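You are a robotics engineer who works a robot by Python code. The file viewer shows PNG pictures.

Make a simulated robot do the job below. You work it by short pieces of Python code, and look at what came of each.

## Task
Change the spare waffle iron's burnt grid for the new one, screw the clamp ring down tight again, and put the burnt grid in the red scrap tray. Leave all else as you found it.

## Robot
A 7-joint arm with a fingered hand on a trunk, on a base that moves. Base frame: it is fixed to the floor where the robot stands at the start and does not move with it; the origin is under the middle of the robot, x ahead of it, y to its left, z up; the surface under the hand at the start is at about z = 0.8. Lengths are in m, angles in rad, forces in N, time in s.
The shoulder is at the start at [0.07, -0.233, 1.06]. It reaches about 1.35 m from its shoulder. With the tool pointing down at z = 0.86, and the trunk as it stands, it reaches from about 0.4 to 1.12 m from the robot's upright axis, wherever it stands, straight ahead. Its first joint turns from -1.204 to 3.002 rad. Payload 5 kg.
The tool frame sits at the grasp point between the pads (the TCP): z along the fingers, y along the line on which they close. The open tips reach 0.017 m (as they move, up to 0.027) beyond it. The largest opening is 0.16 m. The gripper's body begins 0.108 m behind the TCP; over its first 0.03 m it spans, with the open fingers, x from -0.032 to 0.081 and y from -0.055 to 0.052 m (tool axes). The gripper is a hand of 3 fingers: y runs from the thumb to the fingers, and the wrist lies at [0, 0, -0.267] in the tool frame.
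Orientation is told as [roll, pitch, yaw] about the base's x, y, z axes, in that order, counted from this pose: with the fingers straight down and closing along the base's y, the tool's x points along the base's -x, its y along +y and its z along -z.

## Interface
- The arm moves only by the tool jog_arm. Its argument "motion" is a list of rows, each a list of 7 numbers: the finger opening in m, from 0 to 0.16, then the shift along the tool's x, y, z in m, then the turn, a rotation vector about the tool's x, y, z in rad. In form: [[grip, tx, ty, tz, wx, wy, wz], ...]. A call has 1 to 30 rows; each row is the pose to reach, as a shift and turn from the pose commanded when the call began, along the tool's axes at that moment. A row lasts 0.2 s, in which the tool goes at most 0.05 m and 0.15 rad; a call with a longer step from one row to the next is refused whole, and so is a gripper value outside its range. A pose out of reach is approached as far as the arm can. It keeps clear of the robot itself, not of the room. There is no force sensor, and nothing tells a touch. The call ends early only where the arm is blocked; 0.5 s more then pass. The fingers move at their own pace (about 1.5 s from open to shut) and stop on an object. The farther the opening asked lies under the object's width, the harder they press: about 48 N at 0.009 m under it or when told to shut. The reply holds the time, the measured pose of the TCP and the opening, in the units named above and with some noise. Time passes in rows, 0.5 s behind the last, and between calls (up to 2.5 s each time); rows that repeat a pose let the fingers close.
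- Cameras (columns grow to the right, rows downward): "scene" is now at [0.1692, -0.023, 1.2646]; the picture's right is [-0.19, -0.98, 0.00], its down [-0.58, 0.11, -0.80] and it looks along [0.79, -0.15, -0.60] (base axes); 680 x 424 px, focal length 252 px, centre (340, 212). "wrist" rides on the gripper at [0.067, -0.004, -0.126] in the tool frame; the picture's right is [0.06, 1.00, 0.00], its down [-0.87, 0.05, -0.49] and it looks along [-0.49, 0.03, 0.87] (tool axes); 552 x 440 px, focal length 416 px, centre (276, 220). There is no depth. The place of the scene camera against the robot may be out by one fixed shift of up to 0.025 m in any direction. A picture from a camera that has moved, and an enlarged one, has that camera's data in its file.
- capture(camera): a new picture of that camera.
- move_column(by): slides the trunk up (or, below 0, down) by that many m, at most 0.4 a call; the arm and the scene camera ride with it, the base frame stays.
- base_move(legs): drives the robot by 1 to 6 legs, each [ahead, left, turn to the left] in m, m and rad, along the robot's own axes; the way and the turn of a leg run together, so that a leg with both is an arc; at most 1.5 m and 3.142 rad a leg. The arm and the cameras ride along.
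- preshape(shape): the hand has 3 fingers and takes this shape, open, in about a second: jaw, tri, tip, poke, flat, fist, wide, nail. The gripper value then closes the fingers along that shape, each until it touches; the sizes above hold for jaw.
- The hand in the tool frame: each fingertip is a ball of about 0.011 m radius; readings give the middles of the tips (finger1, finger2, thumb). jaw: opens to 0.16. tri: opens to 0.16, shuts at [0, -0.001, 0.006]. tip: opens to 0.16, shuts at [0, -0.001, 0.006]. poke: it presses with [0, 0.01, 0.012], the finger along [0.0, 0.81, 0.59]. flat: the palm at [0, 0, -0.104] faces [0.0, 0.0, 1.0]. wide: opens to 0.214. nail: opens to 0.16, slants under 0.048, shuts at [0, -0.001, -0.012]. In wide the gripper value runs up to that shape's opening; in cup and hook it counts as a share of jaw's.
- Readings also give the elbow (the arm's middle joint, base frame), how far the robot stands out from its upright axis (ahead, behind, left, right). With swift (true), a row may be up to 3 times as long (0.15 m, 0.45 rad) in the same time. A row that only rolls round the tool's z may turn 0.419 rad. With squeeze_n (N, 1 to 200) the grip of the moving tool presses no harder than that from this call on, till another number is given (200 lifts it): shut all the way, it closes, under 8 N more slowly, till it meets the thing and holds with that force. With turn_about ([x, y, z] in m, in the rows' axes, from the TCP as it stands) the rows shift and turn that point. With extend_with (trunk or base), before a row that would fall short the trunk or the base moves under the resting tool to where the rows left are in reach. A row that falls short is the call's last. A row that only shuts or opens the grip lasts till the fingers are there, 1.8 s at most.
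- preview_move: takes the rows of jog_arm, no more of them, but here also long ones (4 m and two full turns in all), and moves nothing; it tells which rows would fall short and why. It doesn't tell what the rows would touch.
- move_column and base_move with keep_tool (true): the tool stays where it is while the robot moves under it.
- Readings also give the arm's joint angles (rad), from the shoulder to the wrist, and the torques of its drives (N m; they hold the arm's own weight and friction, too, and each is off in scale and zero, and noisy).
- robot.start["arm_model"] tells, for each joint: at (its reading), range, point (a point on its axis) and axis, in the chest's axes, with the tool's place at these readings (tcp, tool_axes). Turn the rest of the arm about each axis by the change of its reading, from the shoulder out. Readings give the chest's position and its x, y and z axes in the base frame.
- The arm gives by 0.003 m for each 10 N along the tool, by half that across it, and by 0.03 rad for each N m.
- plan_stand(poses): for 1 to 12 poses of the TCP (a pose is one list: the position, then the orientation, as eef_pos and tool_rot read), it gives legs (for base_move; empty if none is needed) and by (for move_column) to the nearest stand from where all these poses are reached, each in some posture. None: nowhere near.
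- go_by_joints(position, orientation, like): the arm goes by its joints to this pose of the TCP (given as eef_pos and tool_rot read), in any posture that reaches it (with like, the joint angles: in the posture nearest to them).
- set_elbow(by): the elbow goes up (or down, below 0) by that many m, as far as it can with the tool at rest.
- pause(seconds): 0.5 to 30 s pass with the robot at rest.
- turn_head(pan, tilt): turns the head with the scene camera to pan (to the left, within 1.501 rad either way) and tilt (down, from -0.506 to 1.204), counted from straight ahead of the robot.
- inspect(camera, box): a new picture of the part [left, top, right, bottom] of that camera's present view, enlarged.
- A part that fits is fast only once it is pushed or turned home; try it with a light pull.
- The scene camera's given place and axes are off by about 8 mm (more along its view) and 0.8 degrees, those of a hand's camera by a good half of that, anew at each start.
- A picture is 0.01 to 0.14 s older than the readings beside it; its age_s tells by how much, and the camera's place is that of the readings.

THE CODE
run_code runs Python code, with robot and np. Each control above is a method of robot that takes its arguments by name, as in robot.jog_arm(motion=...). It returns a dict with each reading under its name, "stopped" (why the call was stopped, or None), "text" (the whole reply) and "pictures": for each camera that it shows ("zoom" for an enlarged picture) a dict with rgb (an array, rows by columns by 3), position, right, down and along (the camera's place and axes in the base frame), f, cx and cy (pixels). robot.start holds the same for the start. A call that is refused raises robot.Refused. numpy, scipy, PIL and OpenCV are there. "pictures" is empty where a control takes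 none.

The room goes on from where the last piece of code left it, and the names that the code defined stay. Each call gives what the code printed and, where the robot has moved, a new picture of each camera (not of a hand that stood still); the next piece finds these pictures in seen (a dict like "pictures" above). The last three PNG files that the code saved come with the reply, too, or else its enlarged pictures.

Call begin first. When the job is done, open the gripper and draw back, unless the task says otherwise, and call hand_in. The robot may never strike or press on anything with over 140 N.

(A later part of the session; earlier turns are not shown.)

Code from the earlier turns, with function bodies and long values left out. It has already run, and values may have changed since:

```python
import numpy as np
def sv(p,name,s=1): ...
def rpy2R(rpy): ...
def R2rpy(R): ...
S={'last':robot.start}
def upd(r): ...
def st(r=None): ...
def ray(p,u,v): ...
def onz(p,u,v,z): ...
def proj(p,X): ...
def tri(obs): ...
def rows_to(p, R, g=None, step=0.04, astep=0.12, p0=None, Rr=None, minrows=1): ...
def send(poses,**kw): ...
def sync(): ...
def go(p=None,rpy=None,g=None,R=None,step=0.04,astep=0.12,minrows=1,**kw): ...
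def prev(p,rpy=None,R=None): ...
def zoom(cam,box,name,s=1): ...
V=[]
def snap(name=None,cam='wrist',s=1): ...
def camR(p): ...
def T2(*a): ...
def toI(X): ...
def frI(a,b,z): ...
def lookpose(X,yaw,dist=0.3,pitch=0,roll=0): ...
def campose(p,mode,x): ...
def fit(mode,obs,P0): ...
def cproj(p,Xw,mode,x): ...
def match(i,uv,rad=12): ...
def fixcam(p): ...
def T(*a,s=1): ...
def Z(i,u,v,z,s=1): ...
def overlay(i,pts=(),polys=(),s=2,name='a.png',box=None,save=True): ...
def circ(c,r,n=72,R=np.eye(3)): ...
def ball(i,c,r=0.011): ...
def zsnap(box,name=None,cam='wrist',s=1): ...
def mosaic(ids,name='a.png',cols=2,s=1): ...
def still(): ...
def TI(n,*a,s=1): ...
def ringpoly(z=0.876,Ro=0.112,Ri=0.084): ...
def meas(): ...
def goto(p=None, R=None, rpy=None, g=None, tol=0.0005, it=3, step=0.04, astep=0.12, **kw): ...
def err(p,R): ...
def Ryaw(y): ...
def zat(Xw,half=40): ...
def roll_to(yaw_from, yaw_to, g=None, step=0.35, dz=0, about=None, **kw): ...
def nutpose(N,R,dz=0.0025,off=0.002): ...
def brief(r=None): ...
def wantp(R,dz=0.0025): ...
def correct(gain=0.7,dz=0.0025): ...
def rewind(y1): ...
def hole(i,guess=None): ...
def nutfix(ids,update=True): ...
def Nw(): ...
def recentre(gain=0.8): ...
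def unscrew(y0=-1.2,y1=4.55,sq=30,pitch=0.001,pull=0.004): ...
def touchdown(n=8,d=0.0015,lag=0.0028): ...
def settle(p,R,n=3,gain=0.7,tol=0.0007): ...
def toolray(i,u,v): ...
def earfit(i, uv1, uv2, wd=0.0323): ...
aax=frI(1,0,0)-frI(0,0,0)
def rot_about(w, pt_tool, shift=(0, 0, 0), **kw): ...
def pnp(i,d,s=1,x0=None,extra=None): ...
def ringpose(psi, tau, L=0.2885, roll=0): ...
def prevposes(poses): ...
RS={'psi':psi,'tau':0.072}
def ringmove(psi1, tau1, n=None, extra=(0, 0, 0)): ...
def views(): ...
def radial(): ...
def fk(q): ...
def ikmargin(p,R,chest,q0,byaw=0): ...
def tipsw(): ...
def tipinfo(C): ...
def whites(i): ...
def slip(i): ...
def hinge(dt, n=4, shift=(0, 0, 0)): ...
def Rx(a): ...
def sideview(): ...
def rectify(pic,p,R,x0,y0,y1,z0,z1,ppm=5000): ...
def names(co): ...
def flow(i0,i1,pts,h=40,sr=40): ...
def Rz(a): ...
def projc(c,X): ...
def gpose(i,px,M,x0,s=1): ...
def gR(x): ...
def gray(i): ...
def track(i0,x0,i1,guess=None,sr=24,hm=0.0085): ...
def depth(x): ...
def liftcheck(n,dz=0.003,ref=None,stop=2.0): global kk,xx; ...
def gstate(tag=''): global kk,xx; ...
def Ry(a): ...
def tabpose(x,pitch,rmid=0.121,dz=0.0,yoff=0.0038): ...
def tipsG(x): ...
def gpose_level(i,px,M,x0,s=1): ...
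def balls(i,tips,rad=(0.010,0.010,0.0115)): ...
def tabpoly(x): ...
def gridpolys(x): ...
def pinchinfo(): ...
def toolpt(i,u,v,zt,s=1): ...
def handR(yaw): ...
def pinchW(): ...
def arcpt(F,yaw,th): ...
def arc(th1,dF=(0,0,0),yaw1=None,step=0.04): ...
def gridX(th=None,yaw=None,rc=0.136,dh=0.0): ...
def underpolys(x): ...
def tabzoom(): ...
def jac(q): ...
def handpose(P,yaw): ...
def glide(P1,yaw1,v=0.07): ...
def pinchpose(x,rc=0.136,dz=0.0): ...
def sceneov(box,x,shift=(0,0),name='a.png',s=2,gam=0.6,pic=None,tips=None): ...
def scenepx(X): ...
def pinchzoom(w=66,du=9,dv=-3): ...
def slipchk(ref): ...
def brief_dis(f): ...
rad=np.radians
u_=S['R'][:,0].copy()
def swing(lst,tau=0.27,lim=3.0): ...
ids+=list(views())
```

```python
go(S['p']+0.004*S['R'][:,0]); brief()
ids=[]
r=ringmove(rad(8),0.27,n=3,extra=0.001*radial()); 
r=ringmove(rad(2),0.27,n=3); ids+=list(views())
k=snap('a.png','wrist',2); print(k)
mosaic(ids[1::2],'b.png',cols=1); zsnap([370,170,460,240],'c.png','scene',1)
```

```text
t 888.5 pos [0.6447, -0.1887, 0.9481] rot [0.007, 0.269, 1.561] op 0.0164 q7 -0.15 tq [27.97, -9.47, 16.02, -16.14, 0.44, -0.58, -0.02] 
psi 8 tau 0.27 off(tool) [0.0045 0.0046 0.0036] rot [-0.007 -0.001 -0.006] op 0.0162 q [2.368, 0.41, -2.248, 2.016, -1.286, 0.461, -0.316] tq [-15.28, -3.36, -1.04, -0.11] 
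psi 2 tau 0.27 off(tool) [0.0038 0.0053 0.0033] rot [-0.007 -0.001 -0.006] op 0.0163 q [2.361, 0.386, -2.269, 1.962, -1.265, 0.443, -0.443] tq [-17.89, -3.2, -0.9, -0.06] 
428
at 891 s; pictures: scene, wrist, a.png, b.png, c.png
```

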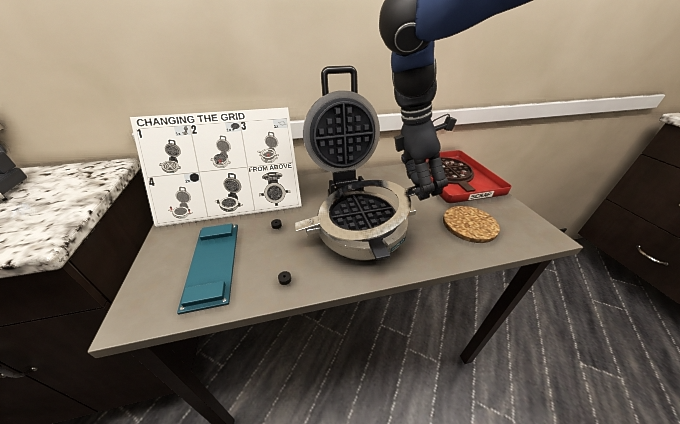

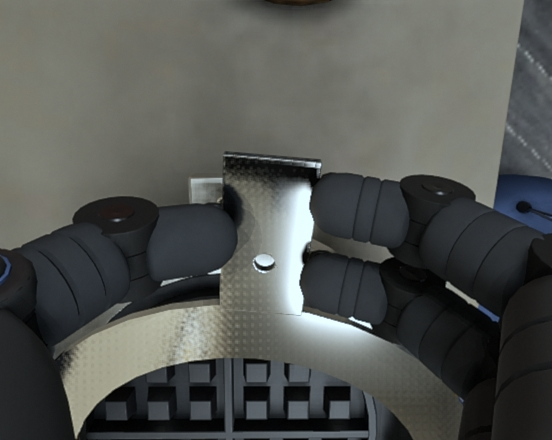

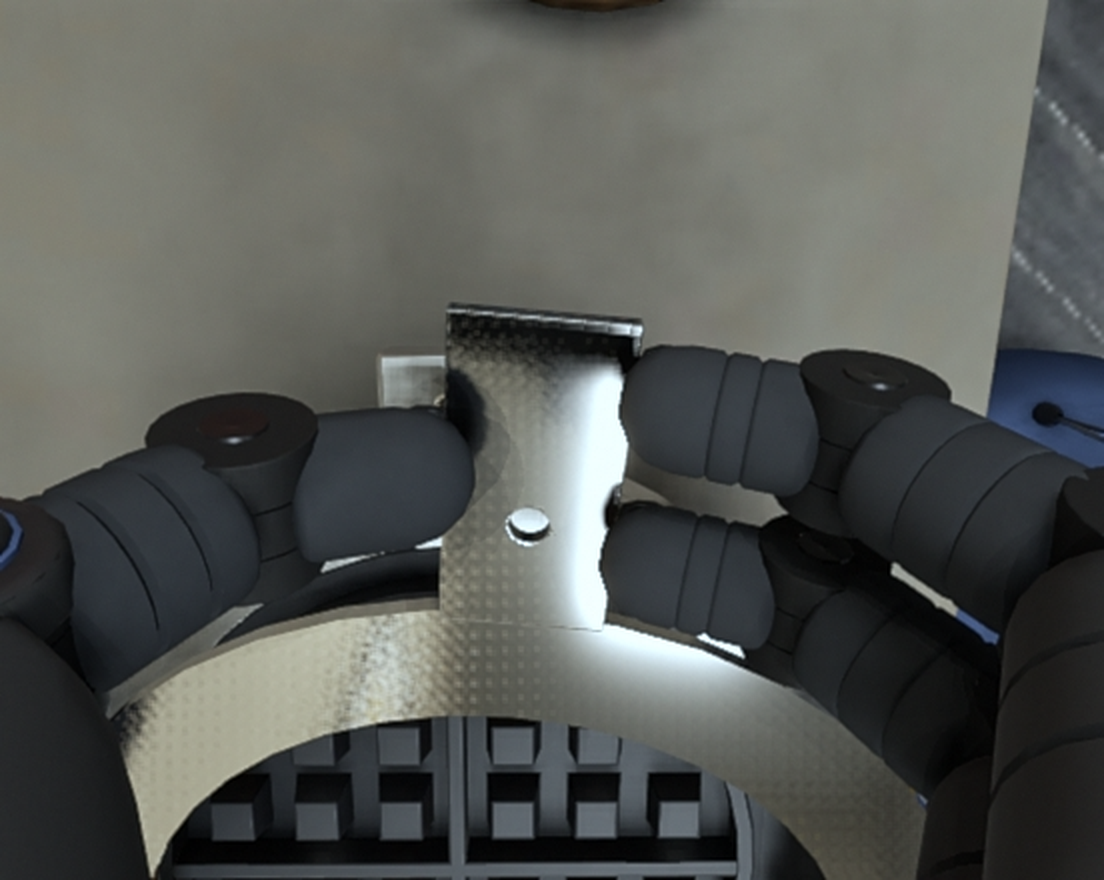

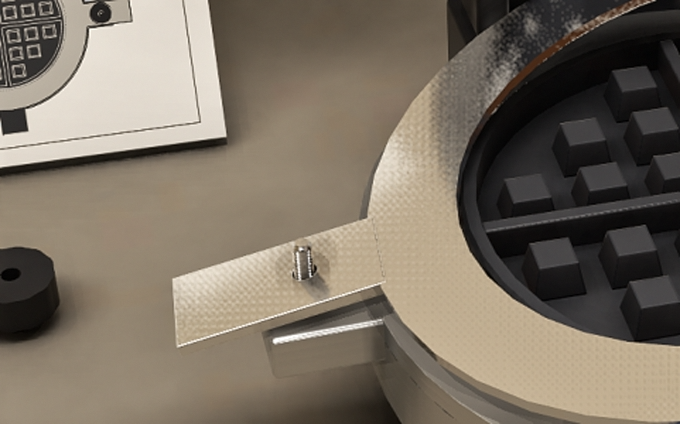

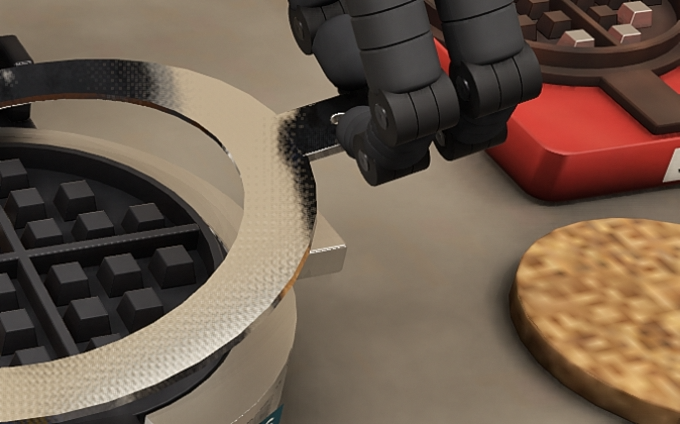

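```python
HT=np.array([-0.0151,-0.003,-0.001])
SRw=np.array([0.7248,-0.1693,0.8877])
def holeW(): pm,Rm=meas(); return pm+Rm@HT
def holerep(): d=toI(holeW())-toI(SRw); print('   hole - stud (a,b,z) mm',np.round(d*1000,1))
go(S['p']-0.002*S['R'][:,0]); brief(); holerep()
da=(toI(holeW())-toI(SRw))[0]
ringmove(RS['psi']+da/0.262,0.27,n=3); holerep()
ringmove(RS['psi'],0.19,n=4); holerep()
ringmove(RS['psi'],0.125,n=4); holerep()
ka,sa=views(); sb=zsnap([380,180,450,230],None,'scene',1)
k=snap('a.png','wrist',2); mosaic([sa,sb],'b.png')
```

```text
t 891.5 pos [0.7098, -0.1839, 0.9451] rot [0.007, 0.269, 1.789] op 0.0163 q7 -0.443 tq [30.95, -8.76, 15.25, -16.97, -0.29, -0.72, -0.02] 
   hole - stud (a,b,z) mm [-14.7   4.2  54.3]
psi -1 tau 0.27 off(tool) [0.0034 0.0048 0.0033] rot [-0.007 -0.004 -0.004] op 0.0161 q [2.353, 0.374, -2.272, 1.93, -1.26, 0.435, -0.51] tq [-16.36, 0.07, -0.57, 0.18] 
   hole - stud (a,b,z) mm [-0.4  4.1 54.6]
psi -1 tau 0.19 off(tool) [0.003  0.0068 0.0022] rot [-0.004 -0.004 -0.001] op 0.0155 q [2.321, 0.433, -2.276, 1.943, -1.199, 0.421, -0.511] tq [-15.89, -1.04, -0.86, -0.09] 
   hole - stud (a,b,z) mm [-2.2 -0.2 32.8]
psi -1 tau 0.12 off(tool) [0.0034 0.0065 0.0006] rot [-0.004 -0.005  0.001] op 0.0155 q [2.292, 0.478, -2.272, 1.944, -1.164, 0.414, -0.52] tq [-15.48, -1.14, -0.69, -0.37] 
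   hole - stud (a,b,z) mm [-1.9 -3.1 15.7]
at 895 s; pictures: scene, wrist, a.png, b.png
```

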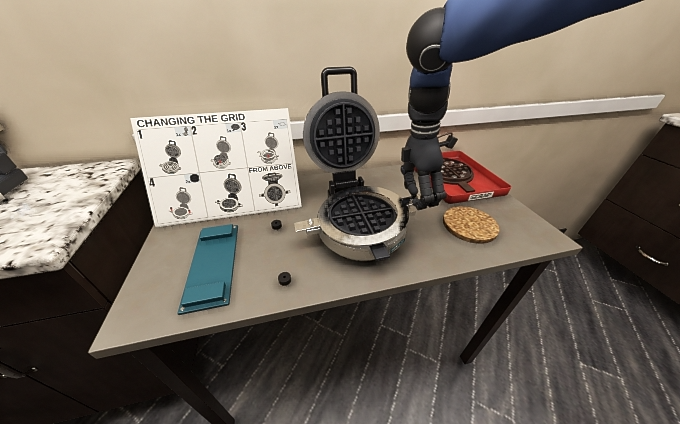

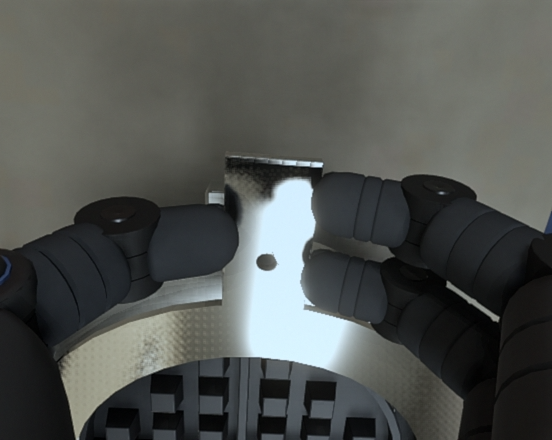

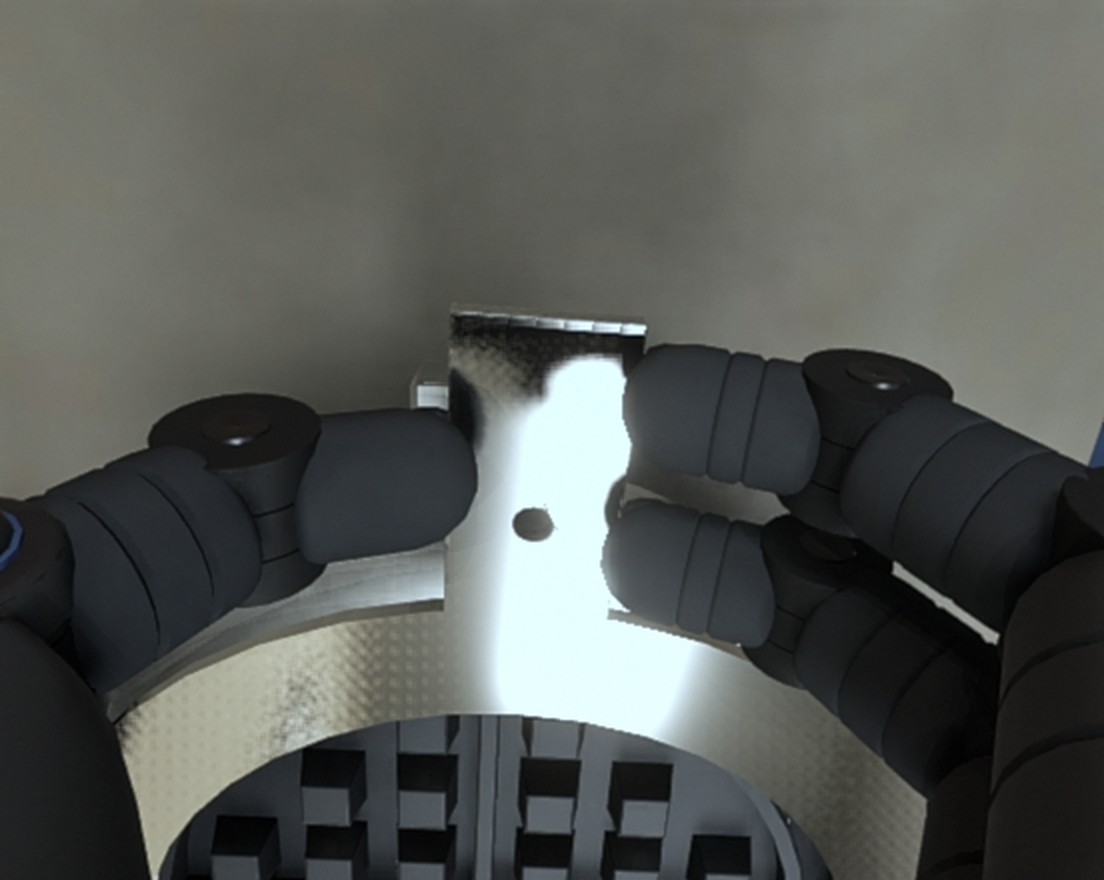

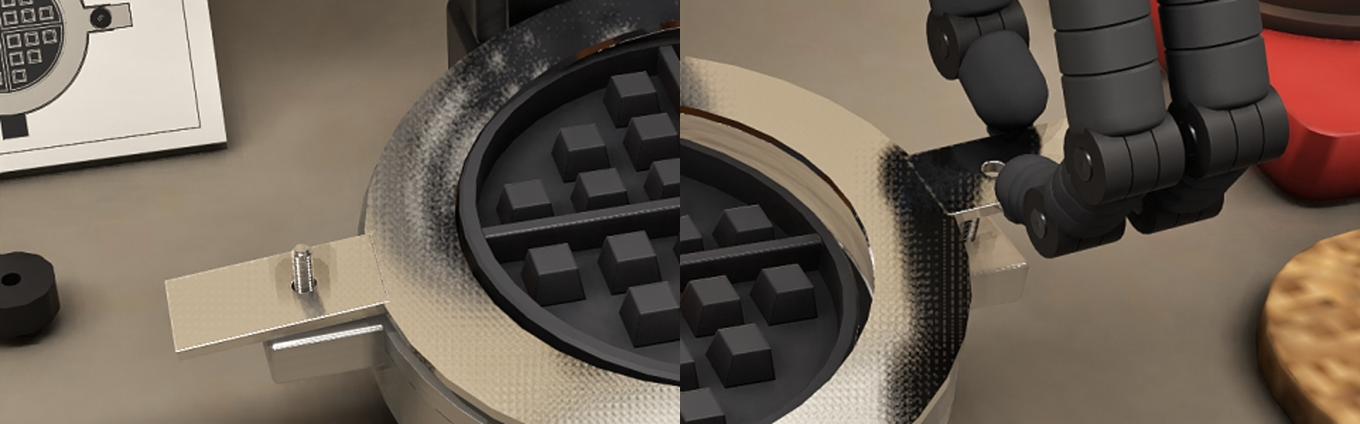

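```python
k=len(V)-1
zh=holeW()[2]
for nm,px,z_ in [('hole',(533,524),zh),('rib',(487,718),0.8795),('rib2',(483,870),0.8795),('lugcorner',(412,380),0.8667)]:
    print(nm,np.round(toI(Z(k,*px,z_,2)),4))
print('ref view 390:')
for nm,px,z_ in [('stud tip',(530,733),0.8877),('stud base',(531,687),0.8667),('rib',(552,578),0.8795),('ctr',(594,327),0.8795),('lug back corner',(576,719),0.8667),('lug front corner',(480,710),0.8667)]:
    print(nm,np.round(toI(Z(390,*px,z_,2)),4))
print(toI(SRw),toI(holeW()))
```

```text
hole [-9.000e-04 -1.393e-01  9.034e-01]
rib [ 0.0061 -0.0731  0.8795]
rib2 [ 0.0047 -0.0227  0.8795]
lugcorner [ 0.0274 -0.1537  0.8667]
ref view 390:
stud tip [ 1.000e-04 -1.382e-01  8.877e-01]
stud base [-2.000e-04 -1.389e-01  8.667e-01]
rib [-3.000e-04 -8.060e-02  8.795e-01]
ctr [-1.000e-04  7.000e-04  8.795e-01]
lug back corner [ 0.0176 -0.1522  0.8667]
lug front corner [-0.0168 -0.1525  0.8667]
[ 0.00140896 -0.13579797  0.8877    ] [-4.72692097e-04 -1.38863786e-01  9.03373233e-01]
at 895 s; pictures: none, as the robot has not moved
```

```python
ringmove(RS['psi']-0.036,0.125,n=3); holerep()
ringmove(RS['psi'],0.105,n=2); holerep()
ka,sa=views(); sb=zsnap([380,180,450,230],None,'scene',1)
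k=snap('a.png','wrist',2); mosaic([sa,sb],'b.png'); print(k); sv(V[ka],'c.png')
```

```text
psi -3 tau 0.12 off(tool) [0.002  0.0057 0.0044] rot [-0.008 -0.005 -0.005] op 0.0155 q [2.283, 0.463, -2.276, 1.915, -1.161, 0.417, -0.576] tq [-14.48, -0.91, -0.84, -0.11] 
   hole - stud (a,b,z) mm [ 8.7 -1.9 11.7]
psi -3 tau 0.10 off(tool) [0.0034 0.0058 0.0014] rot [-0.007 -0.002 -0.004] op 0.0155 q [2.264, 0.485, -2.255, 1.916, -1.169, 0.408, -0.583] tq [-15.02, -0.85, -0.79, -0.09] 
   hole - stud (a,b,z) mm [ 8.7 -3.5  9. ]
437
at 897 s; pictures: scene, wrist, a.png, b.png, c.png
```

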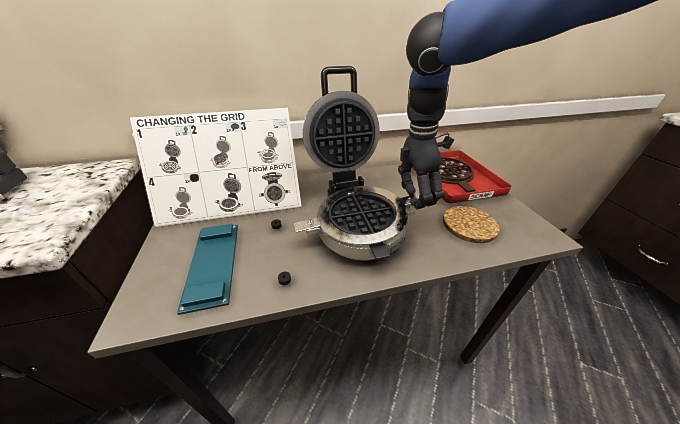

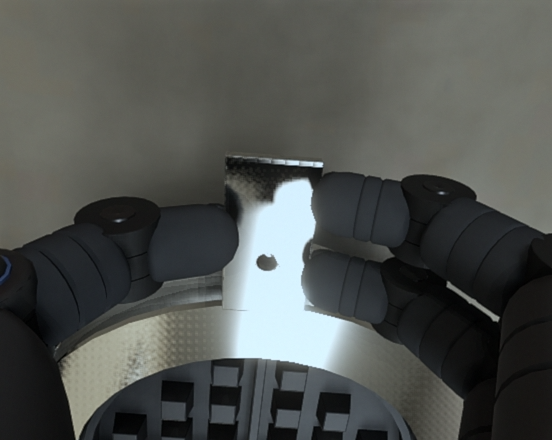

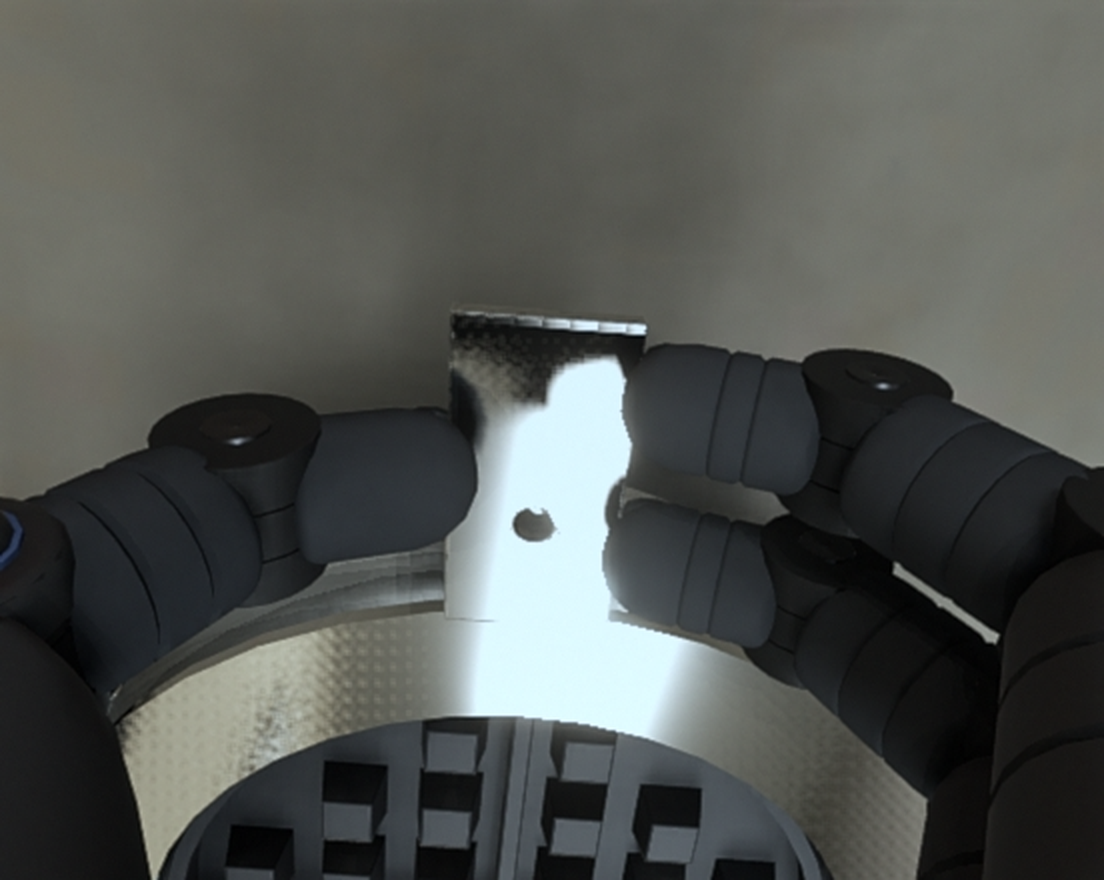

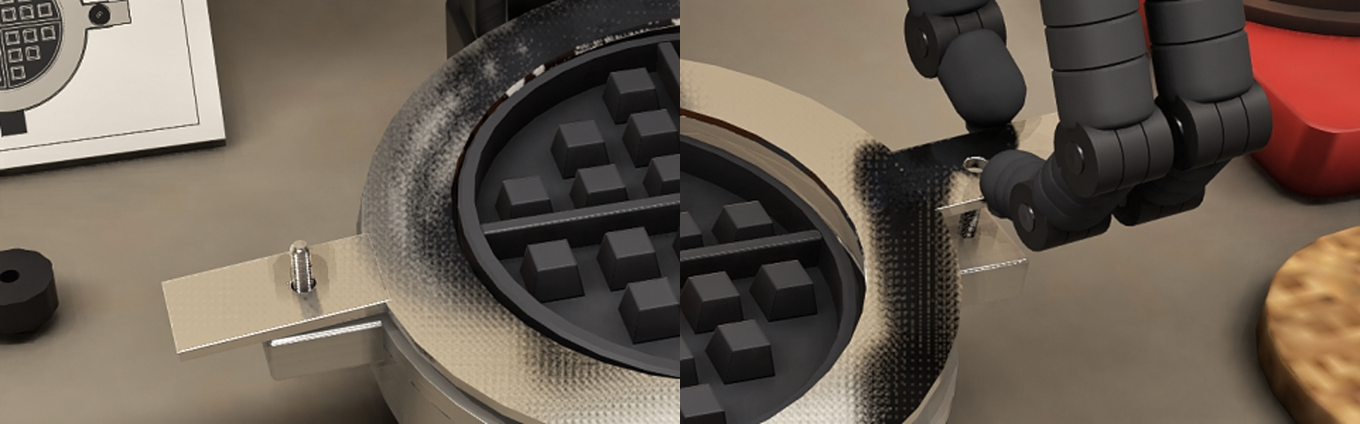

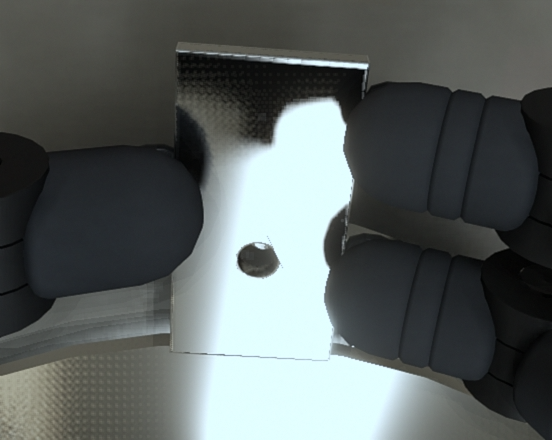

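```python
k=437; zh=holeW()[2]
for nm,px,z_ in [('hole',(533,524),zh),('rib',(522,722),0.8795),('rib2',(510,872),0.8795),('s1',(452,753),0.879),('s2',(586,762),0.879),('s3',(347,821),0.879),('s4',(671,843),0.879)]:
    print(nm,np.round(toI(Z(k,*px,z_,2)),4))
zsnap([236,236,296,284],'a.png','wrist',1)
```

```text
hole [ 0.0097 -0.1397  0.8967]
rib [ 0.0057 -0.0775  0.8795]
rib2 [ 0.0036 -0.0284  0.8795]
s1 [ 0.0214 -0.0659  0.879 ]
s2 [-0.011  -0.0666  0.879 ]
s3 [ 0.0459 -0.0411  0.879 ]
s4 [-0.0362 -0.0424  0.879 ]
at 897 s; pictures: a.png
```

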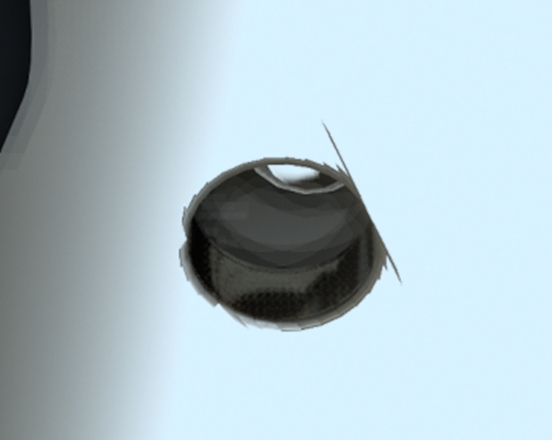

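```python
ids=[]
ringmove(RS['psi']+0.002,0.085,n=2); holerep(); ids.append(zsnap([236,236,296,284]))
ringmove(RS['psi'],0.065,n=2); holerep(); ids.append(zsnap([236,236,296,284])); print(S['last']['joint torques'])
sb=zsnap([380,180,450,230],'b.png','scene',1); mosaic(ids,'a.png')
```

```text
psi -3 tau 0.09 off(tool) [0.0035 0.0068 0.0008] rot [-0.002 -0.002 -0.005] op 0.0155 q [2.257, 0.499, -2.253, 1.92, -1.157, 0.405, -0.583] tq [-16.71, -0.73, -0.69, -0.18] 
   hole - stud (a,b,z) mm [ 7.1 -4.1  3.8]
psi -3 tau 0.07 off(tool) [0.0036 0.0072 0.0015] rot [-0.006 -0.007 -0.003] op 0.0154 q [2.244, 0.515, -2.251, 1.915, -1.145, 0.408, -0.593] tq [-14.75, -0.87, -0.8, -0.07] 
   hole - stud (a,b,z) mm [ 6.9 -4.8 -2.6]
[33.16, -10.23, 16.93, -14.75, -0.87, -0.8, -0.07]
at 899 s; pictures: scene, wrist, b.png, a.png
```

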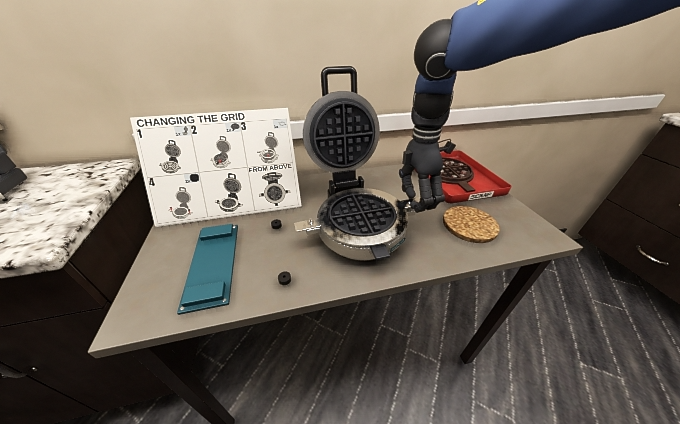

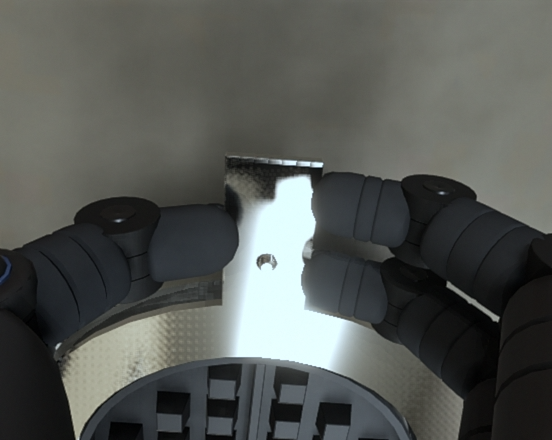

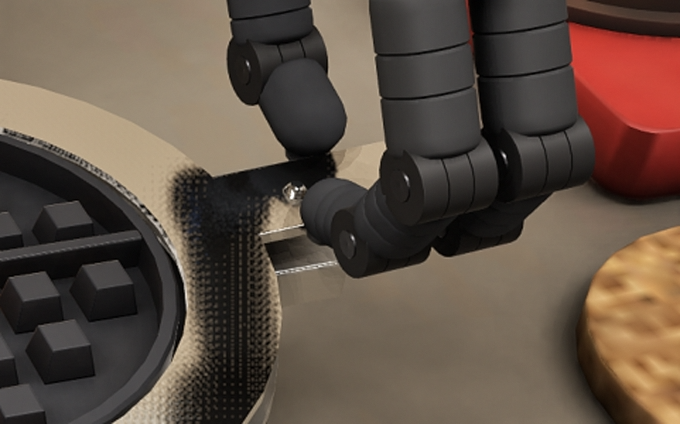

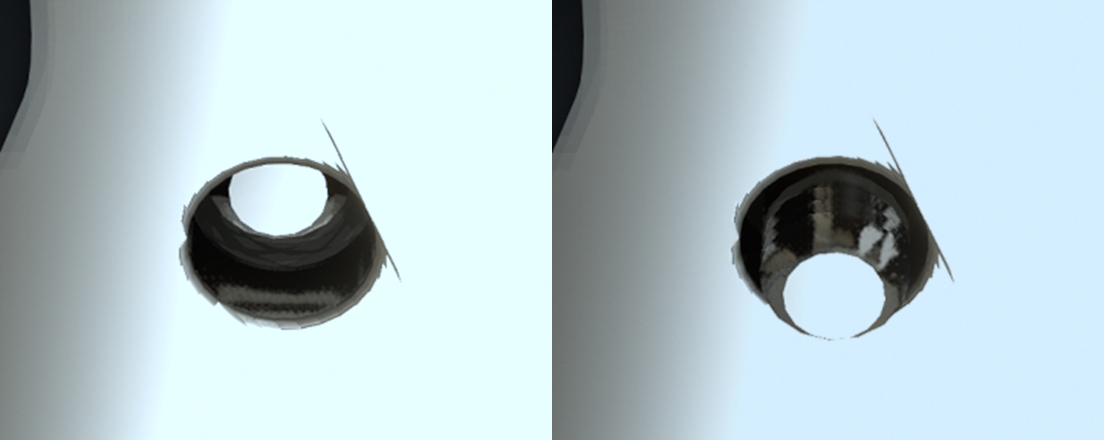

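```python
for ta_ in [0.05,0.037,0.026,0.017,0.009]:
    r=ringmove(RS['psi'],ta_,n=2,extra=0.0003*aax); holerep(); print('   ',r['joint torques'][:4])
    if r['joint torques'][0]<28.5: break
sa=zsnap([285,175,435,275],'a.png','scene',2); zsnap([136,130,416,354],'b.png')
```

```text
psi -3 tau 0.05 off(tool) [0.004  0.0059 0.0001] rot [-0.003 -0.005 -0.004] op 0.0159 q [2.238, 0.524, -2.25, 1.915, -1.136, 0.405, -0.597] tq [-15.21, -1.81, -1.34, -0.04] 
   hole - stud (a,b,z) mm [ 8.1 -5.2 -5.6]
    [32.25, -10.44, 15.06, -15.21]
psi -3 tau 0.04 off(tool) [ 0.004   0.0052 -0.0012] rot [-0.008 -0.006 -0.003] op 0.0159 q [2.217, 0.539, -2.227, 1.909, -1.154, 0.401, -0.606] tq [-13.83, -0.45, -0.68, -0.03] 
   hole - stud (a,b,z) mm [ 8.8 -5.3 -8.1]
    [33.32, -9.55, 16.62, -13.83]
psi -3 tau 0.03 off(tool) [ 0.0041  0.0061 -0.0003] rot [-0.008 -0.004 -0.005] op 0.016 q [2.211, 0.543, -2.225, 1.908, -1.147, 0.4, -0.609] tq [-17.78, 0.38, -1.19, -0.04] 
   hole - stud (a,b,z) mm [  8.   -5.6 -12.3]
    [32.89, -10.7, 16.54, -17.78]
psi -3 tau 0.02 off(tool) [ 0.0041  0.0046 -0.0007] rot [-0.007 -0.007 -0.005] op 0.016 q [2.204, 0.552, -2.224, 1.908, -1.14, 0.4, -0.611] tq [-16.62, 0.41, -1.47, -0.01] 
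   hole - stud (a,b,z) mm [  9.4  -5.6 -14.5]
    [32.59, -11.06, 17.49, -16.62]
psi -3 tau 0.01 off(tool) [ 0.004   0.0047 -0.0029] rot [-0.002 -0.002 -0.005] op 0.0161 q [2.204, 0.555, -2.224, 1.909, -1.136, 0.398, -0.613] tq [-15.22, -1.49, -1.14, -0.17] 
   hole - stud (a,b,z) mm [  9.3  -5.5 -14.6]
    [29.22, -9.89, 13.59, -15.22]
at 903 s; pictures: scene, wrist, a.png, b.png
```

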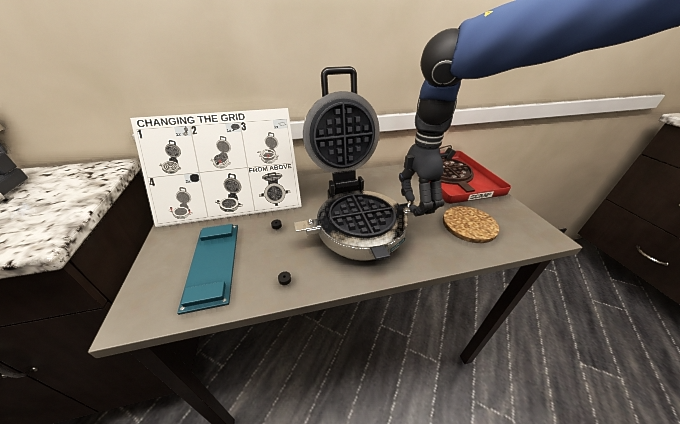

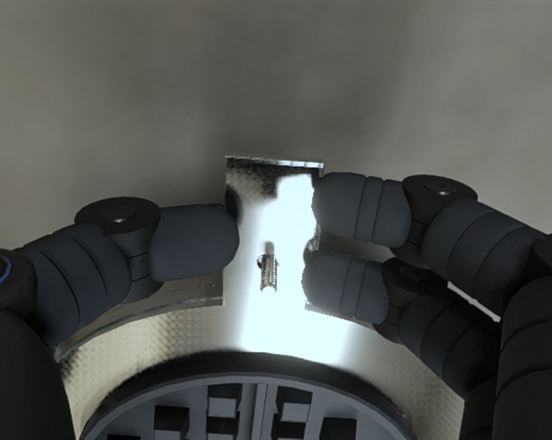

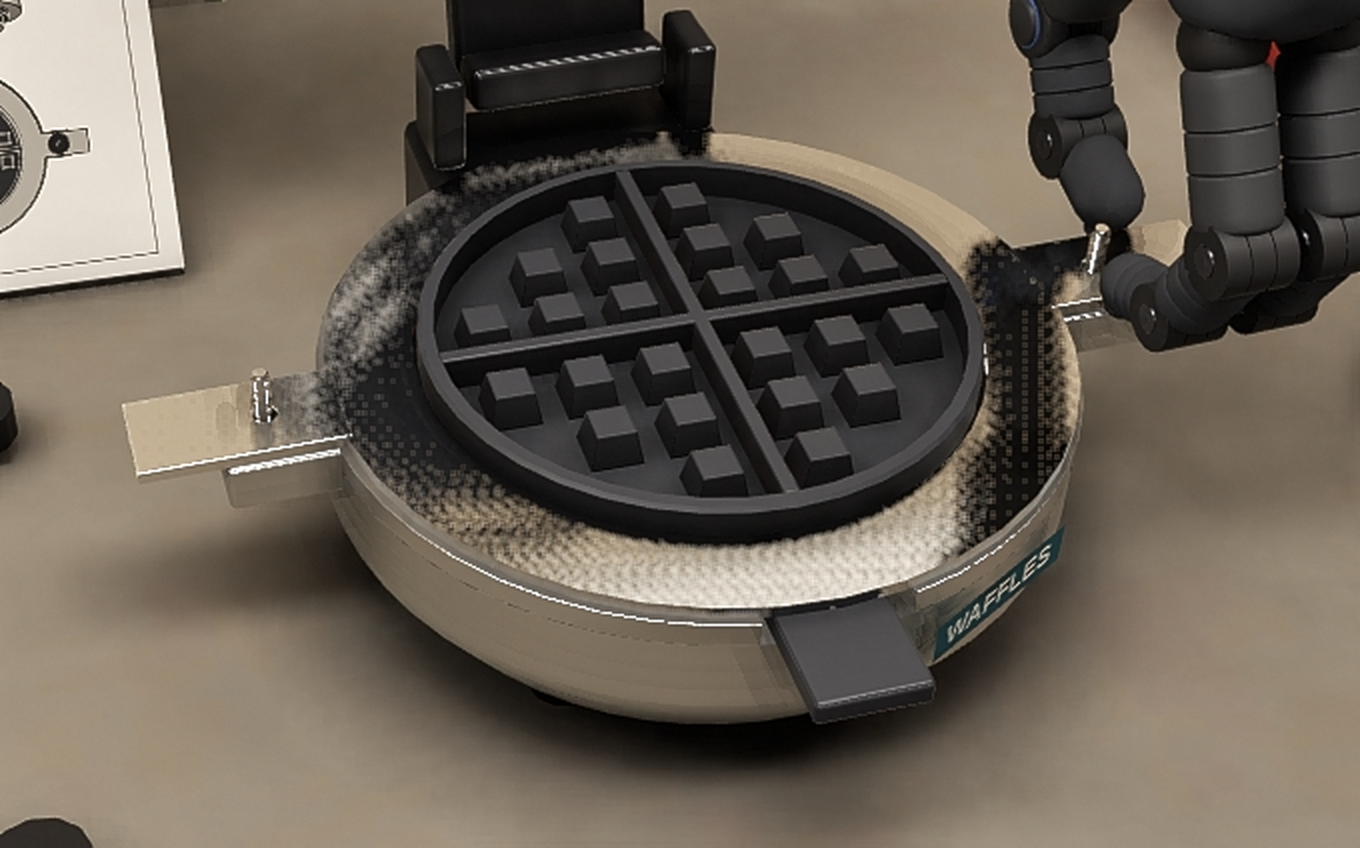

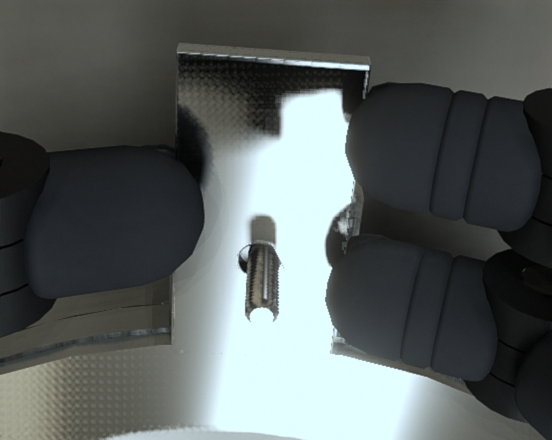

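```python
go(S['p']+np.array([0,0,0.0015]))
go(g=0.047,minrows=4,squeeze_n=200); brief()
go(S['p']+np.array([0,0,0.03]),step=0.008); brief()
go(S['p']+np.array([0,0,0.04])); 
upd(robot.preshape(shape='jaw')); S['g']=0.16
goto(np.array([0.722,-0.172,0.93]),Ryaw(1.85),it=2,g=0.06); brief()
kRa=zsnap([176,110,376,270],'a.png','wrist',2)
goto(np.array([0.722,-0.172,0.93]),Ryaw(0.25),it=2,g=0.06); brief()
kRb=zsnap([176,110,376,270],'b.png','wrist',2); print(kRa,kRb)
zsnap([285,175,435,275],'c.png','scene',2)
```

```text
t 905.0 pos [0.7363, -0.188, 0.8701] rot [0.002, 0.002, 1.877] op 0.0484 q7 -0.611 tq [32.5, -9.54, 16.09, -13.08, -0.21, -0.62, -0.14] 
t 906.2 pos [0.7369, -0.1879, 0.902] rot [0.003, 0.003, 1.877] op 0.0484 q7 -0.627 tq [31.47, -11.59, 16.11, -14.93, -0.39, -0.76, -0.08] 
t 909.3 pos [0.7236, -0.1736, 0.9302] rot [-0.004, 0.002, 1.851] op 0.0811 q7 -0.567 tq [30.93, -10.89, 16.43, -14.82, -0.27, -0.66, -0.07] 
t 913.5 pos [0.721, -0.1723, 0.9311] rot [0.004, 0.002, 0.253] op 0.0598 q7 1.014 tq [30.53, -10.7, 16.81, -14.6, -0.44, -0.6, 0.02] 
444 445
at 914 s; pictures: scene, wrist, a.png, b.png, c.png
```

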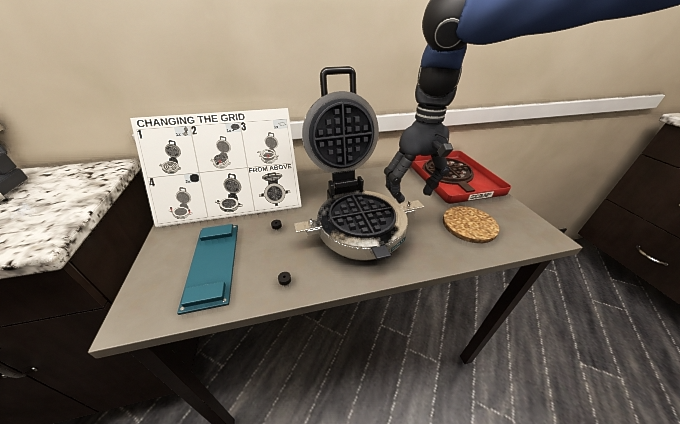

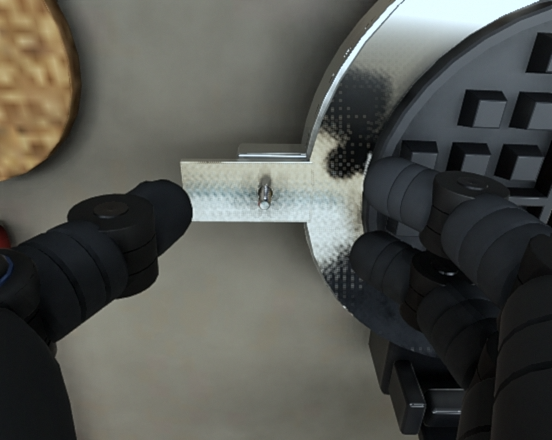

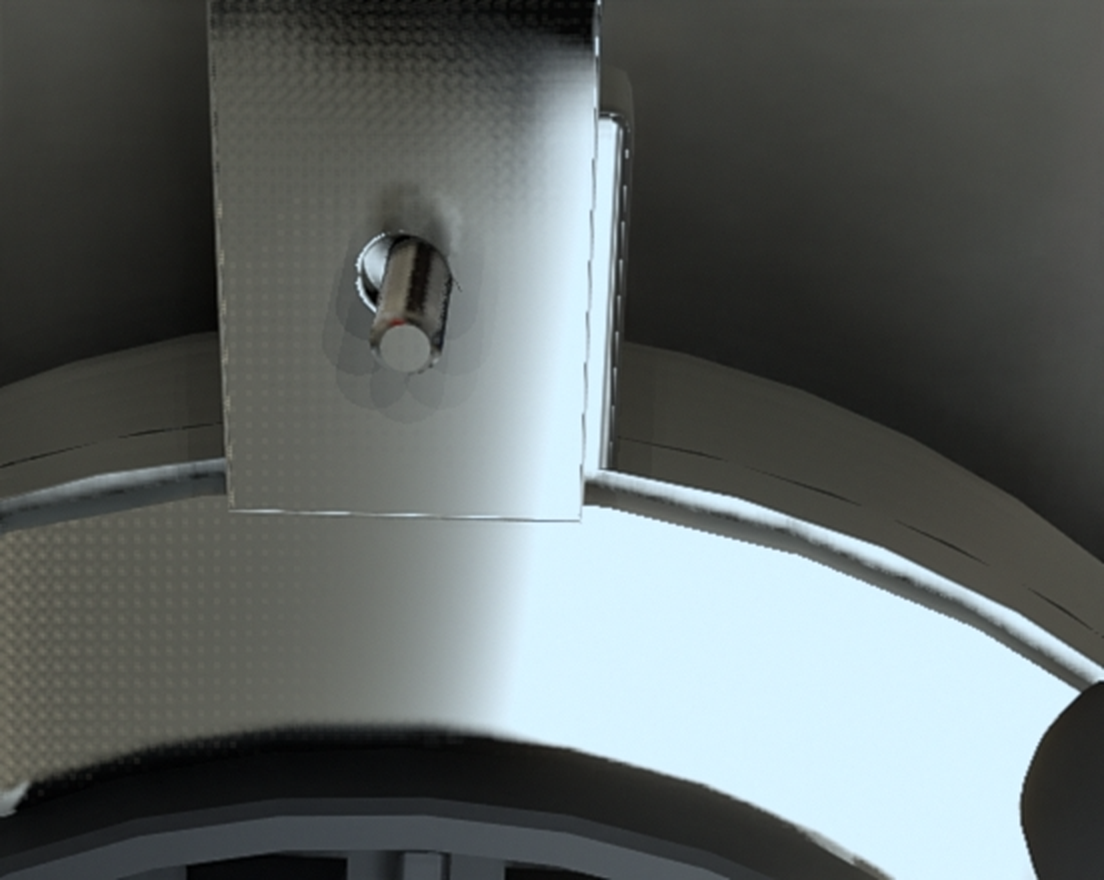

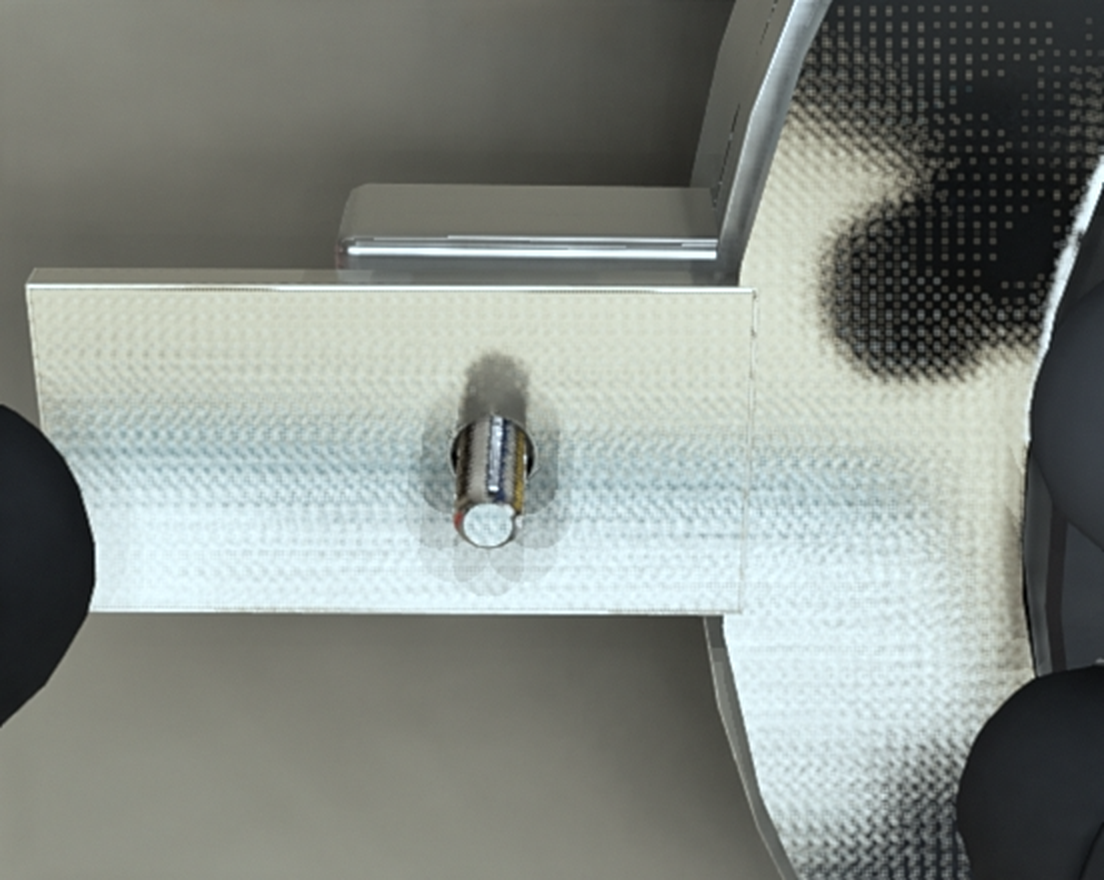

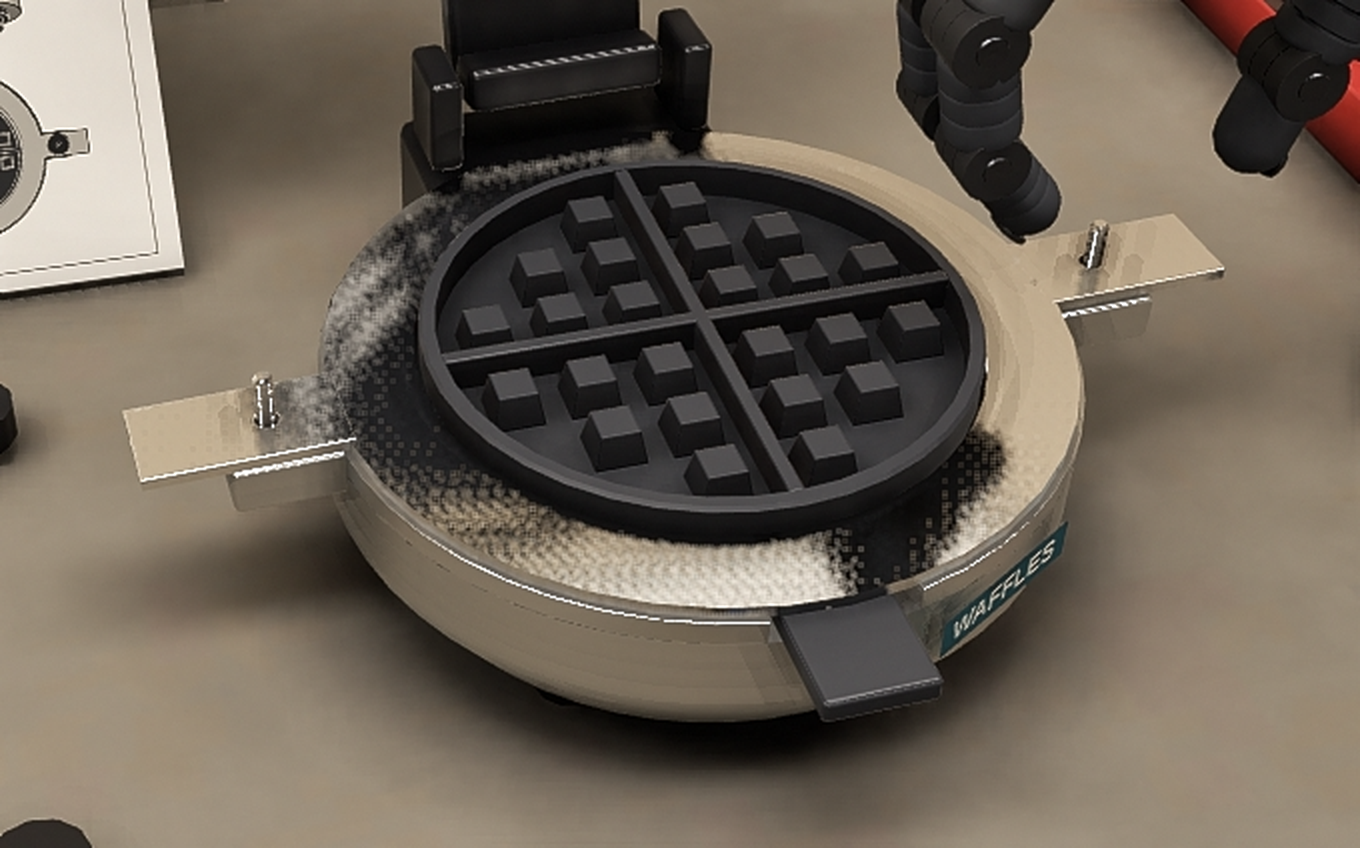

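```python
SR2=TI('studR',(444,404,347),(445,489,524),s=2)
TI('holeR',(444,404,277),(445,493,459),s=2); TI('earRootFront',(444,580,521),(445,755,290),s=2); TI('earRootBack',(444,231,511),(445,742,612),s=2)
goto(np.array([0.69,-0.04,0.95]),Ryaw(0.25),it=1); 
goto(np.array([0.655,0.09,0.93]),Ryaw(0.25),it=2,g=0.06); brief()
kLa=zsnap([176,110,376,270],'a.png','wrist',2)
goto(np.array([0.655,0.09,0.93]),Ryaw(1.85),it=2,g=0.06); brief()
kLb=zsnap([176,110,376,270],'b.png','wrist',2); print(kLa,kLb)
```

```text
studR [ 0.736  -0.1727  0.8862] I: [ 0.0114 -0.1418  0.8862] 2.2
holeR [ 0.737  -0.1724  0.8706] I: [ 0.0125 -0.1418  0.8706] 1.6
earRootFront [ 0.7144 -0.1551  0.8704] I: [-0.0052 -0.1195  0.8704] 2.0
earRootBack [ 0.7452 -0.1451  0.8704] I: [ 0.0271 -0.1173  0.8704] 1.4
t 917.2 pos [0.6556, 0.0898, 0.9297] rot [0.0, -0.003, 0.244] op 0.0598 q7 1.428 tq [31.37, -1.44, 16.13, -16.22, -0.08, -0.86, -0.07] 
t 921.1 pos [0.6558, 0.0897, 0.9304] rot [0.002, -0.002, 1.85] op 0.0598 q7 -0.129 tq [30.37, 0.62, 14.52, -16.6, -0.44, -0.76, -0.04] 
447 448
at 921 s; pictures: scene, wrist, a.png, b.png
```

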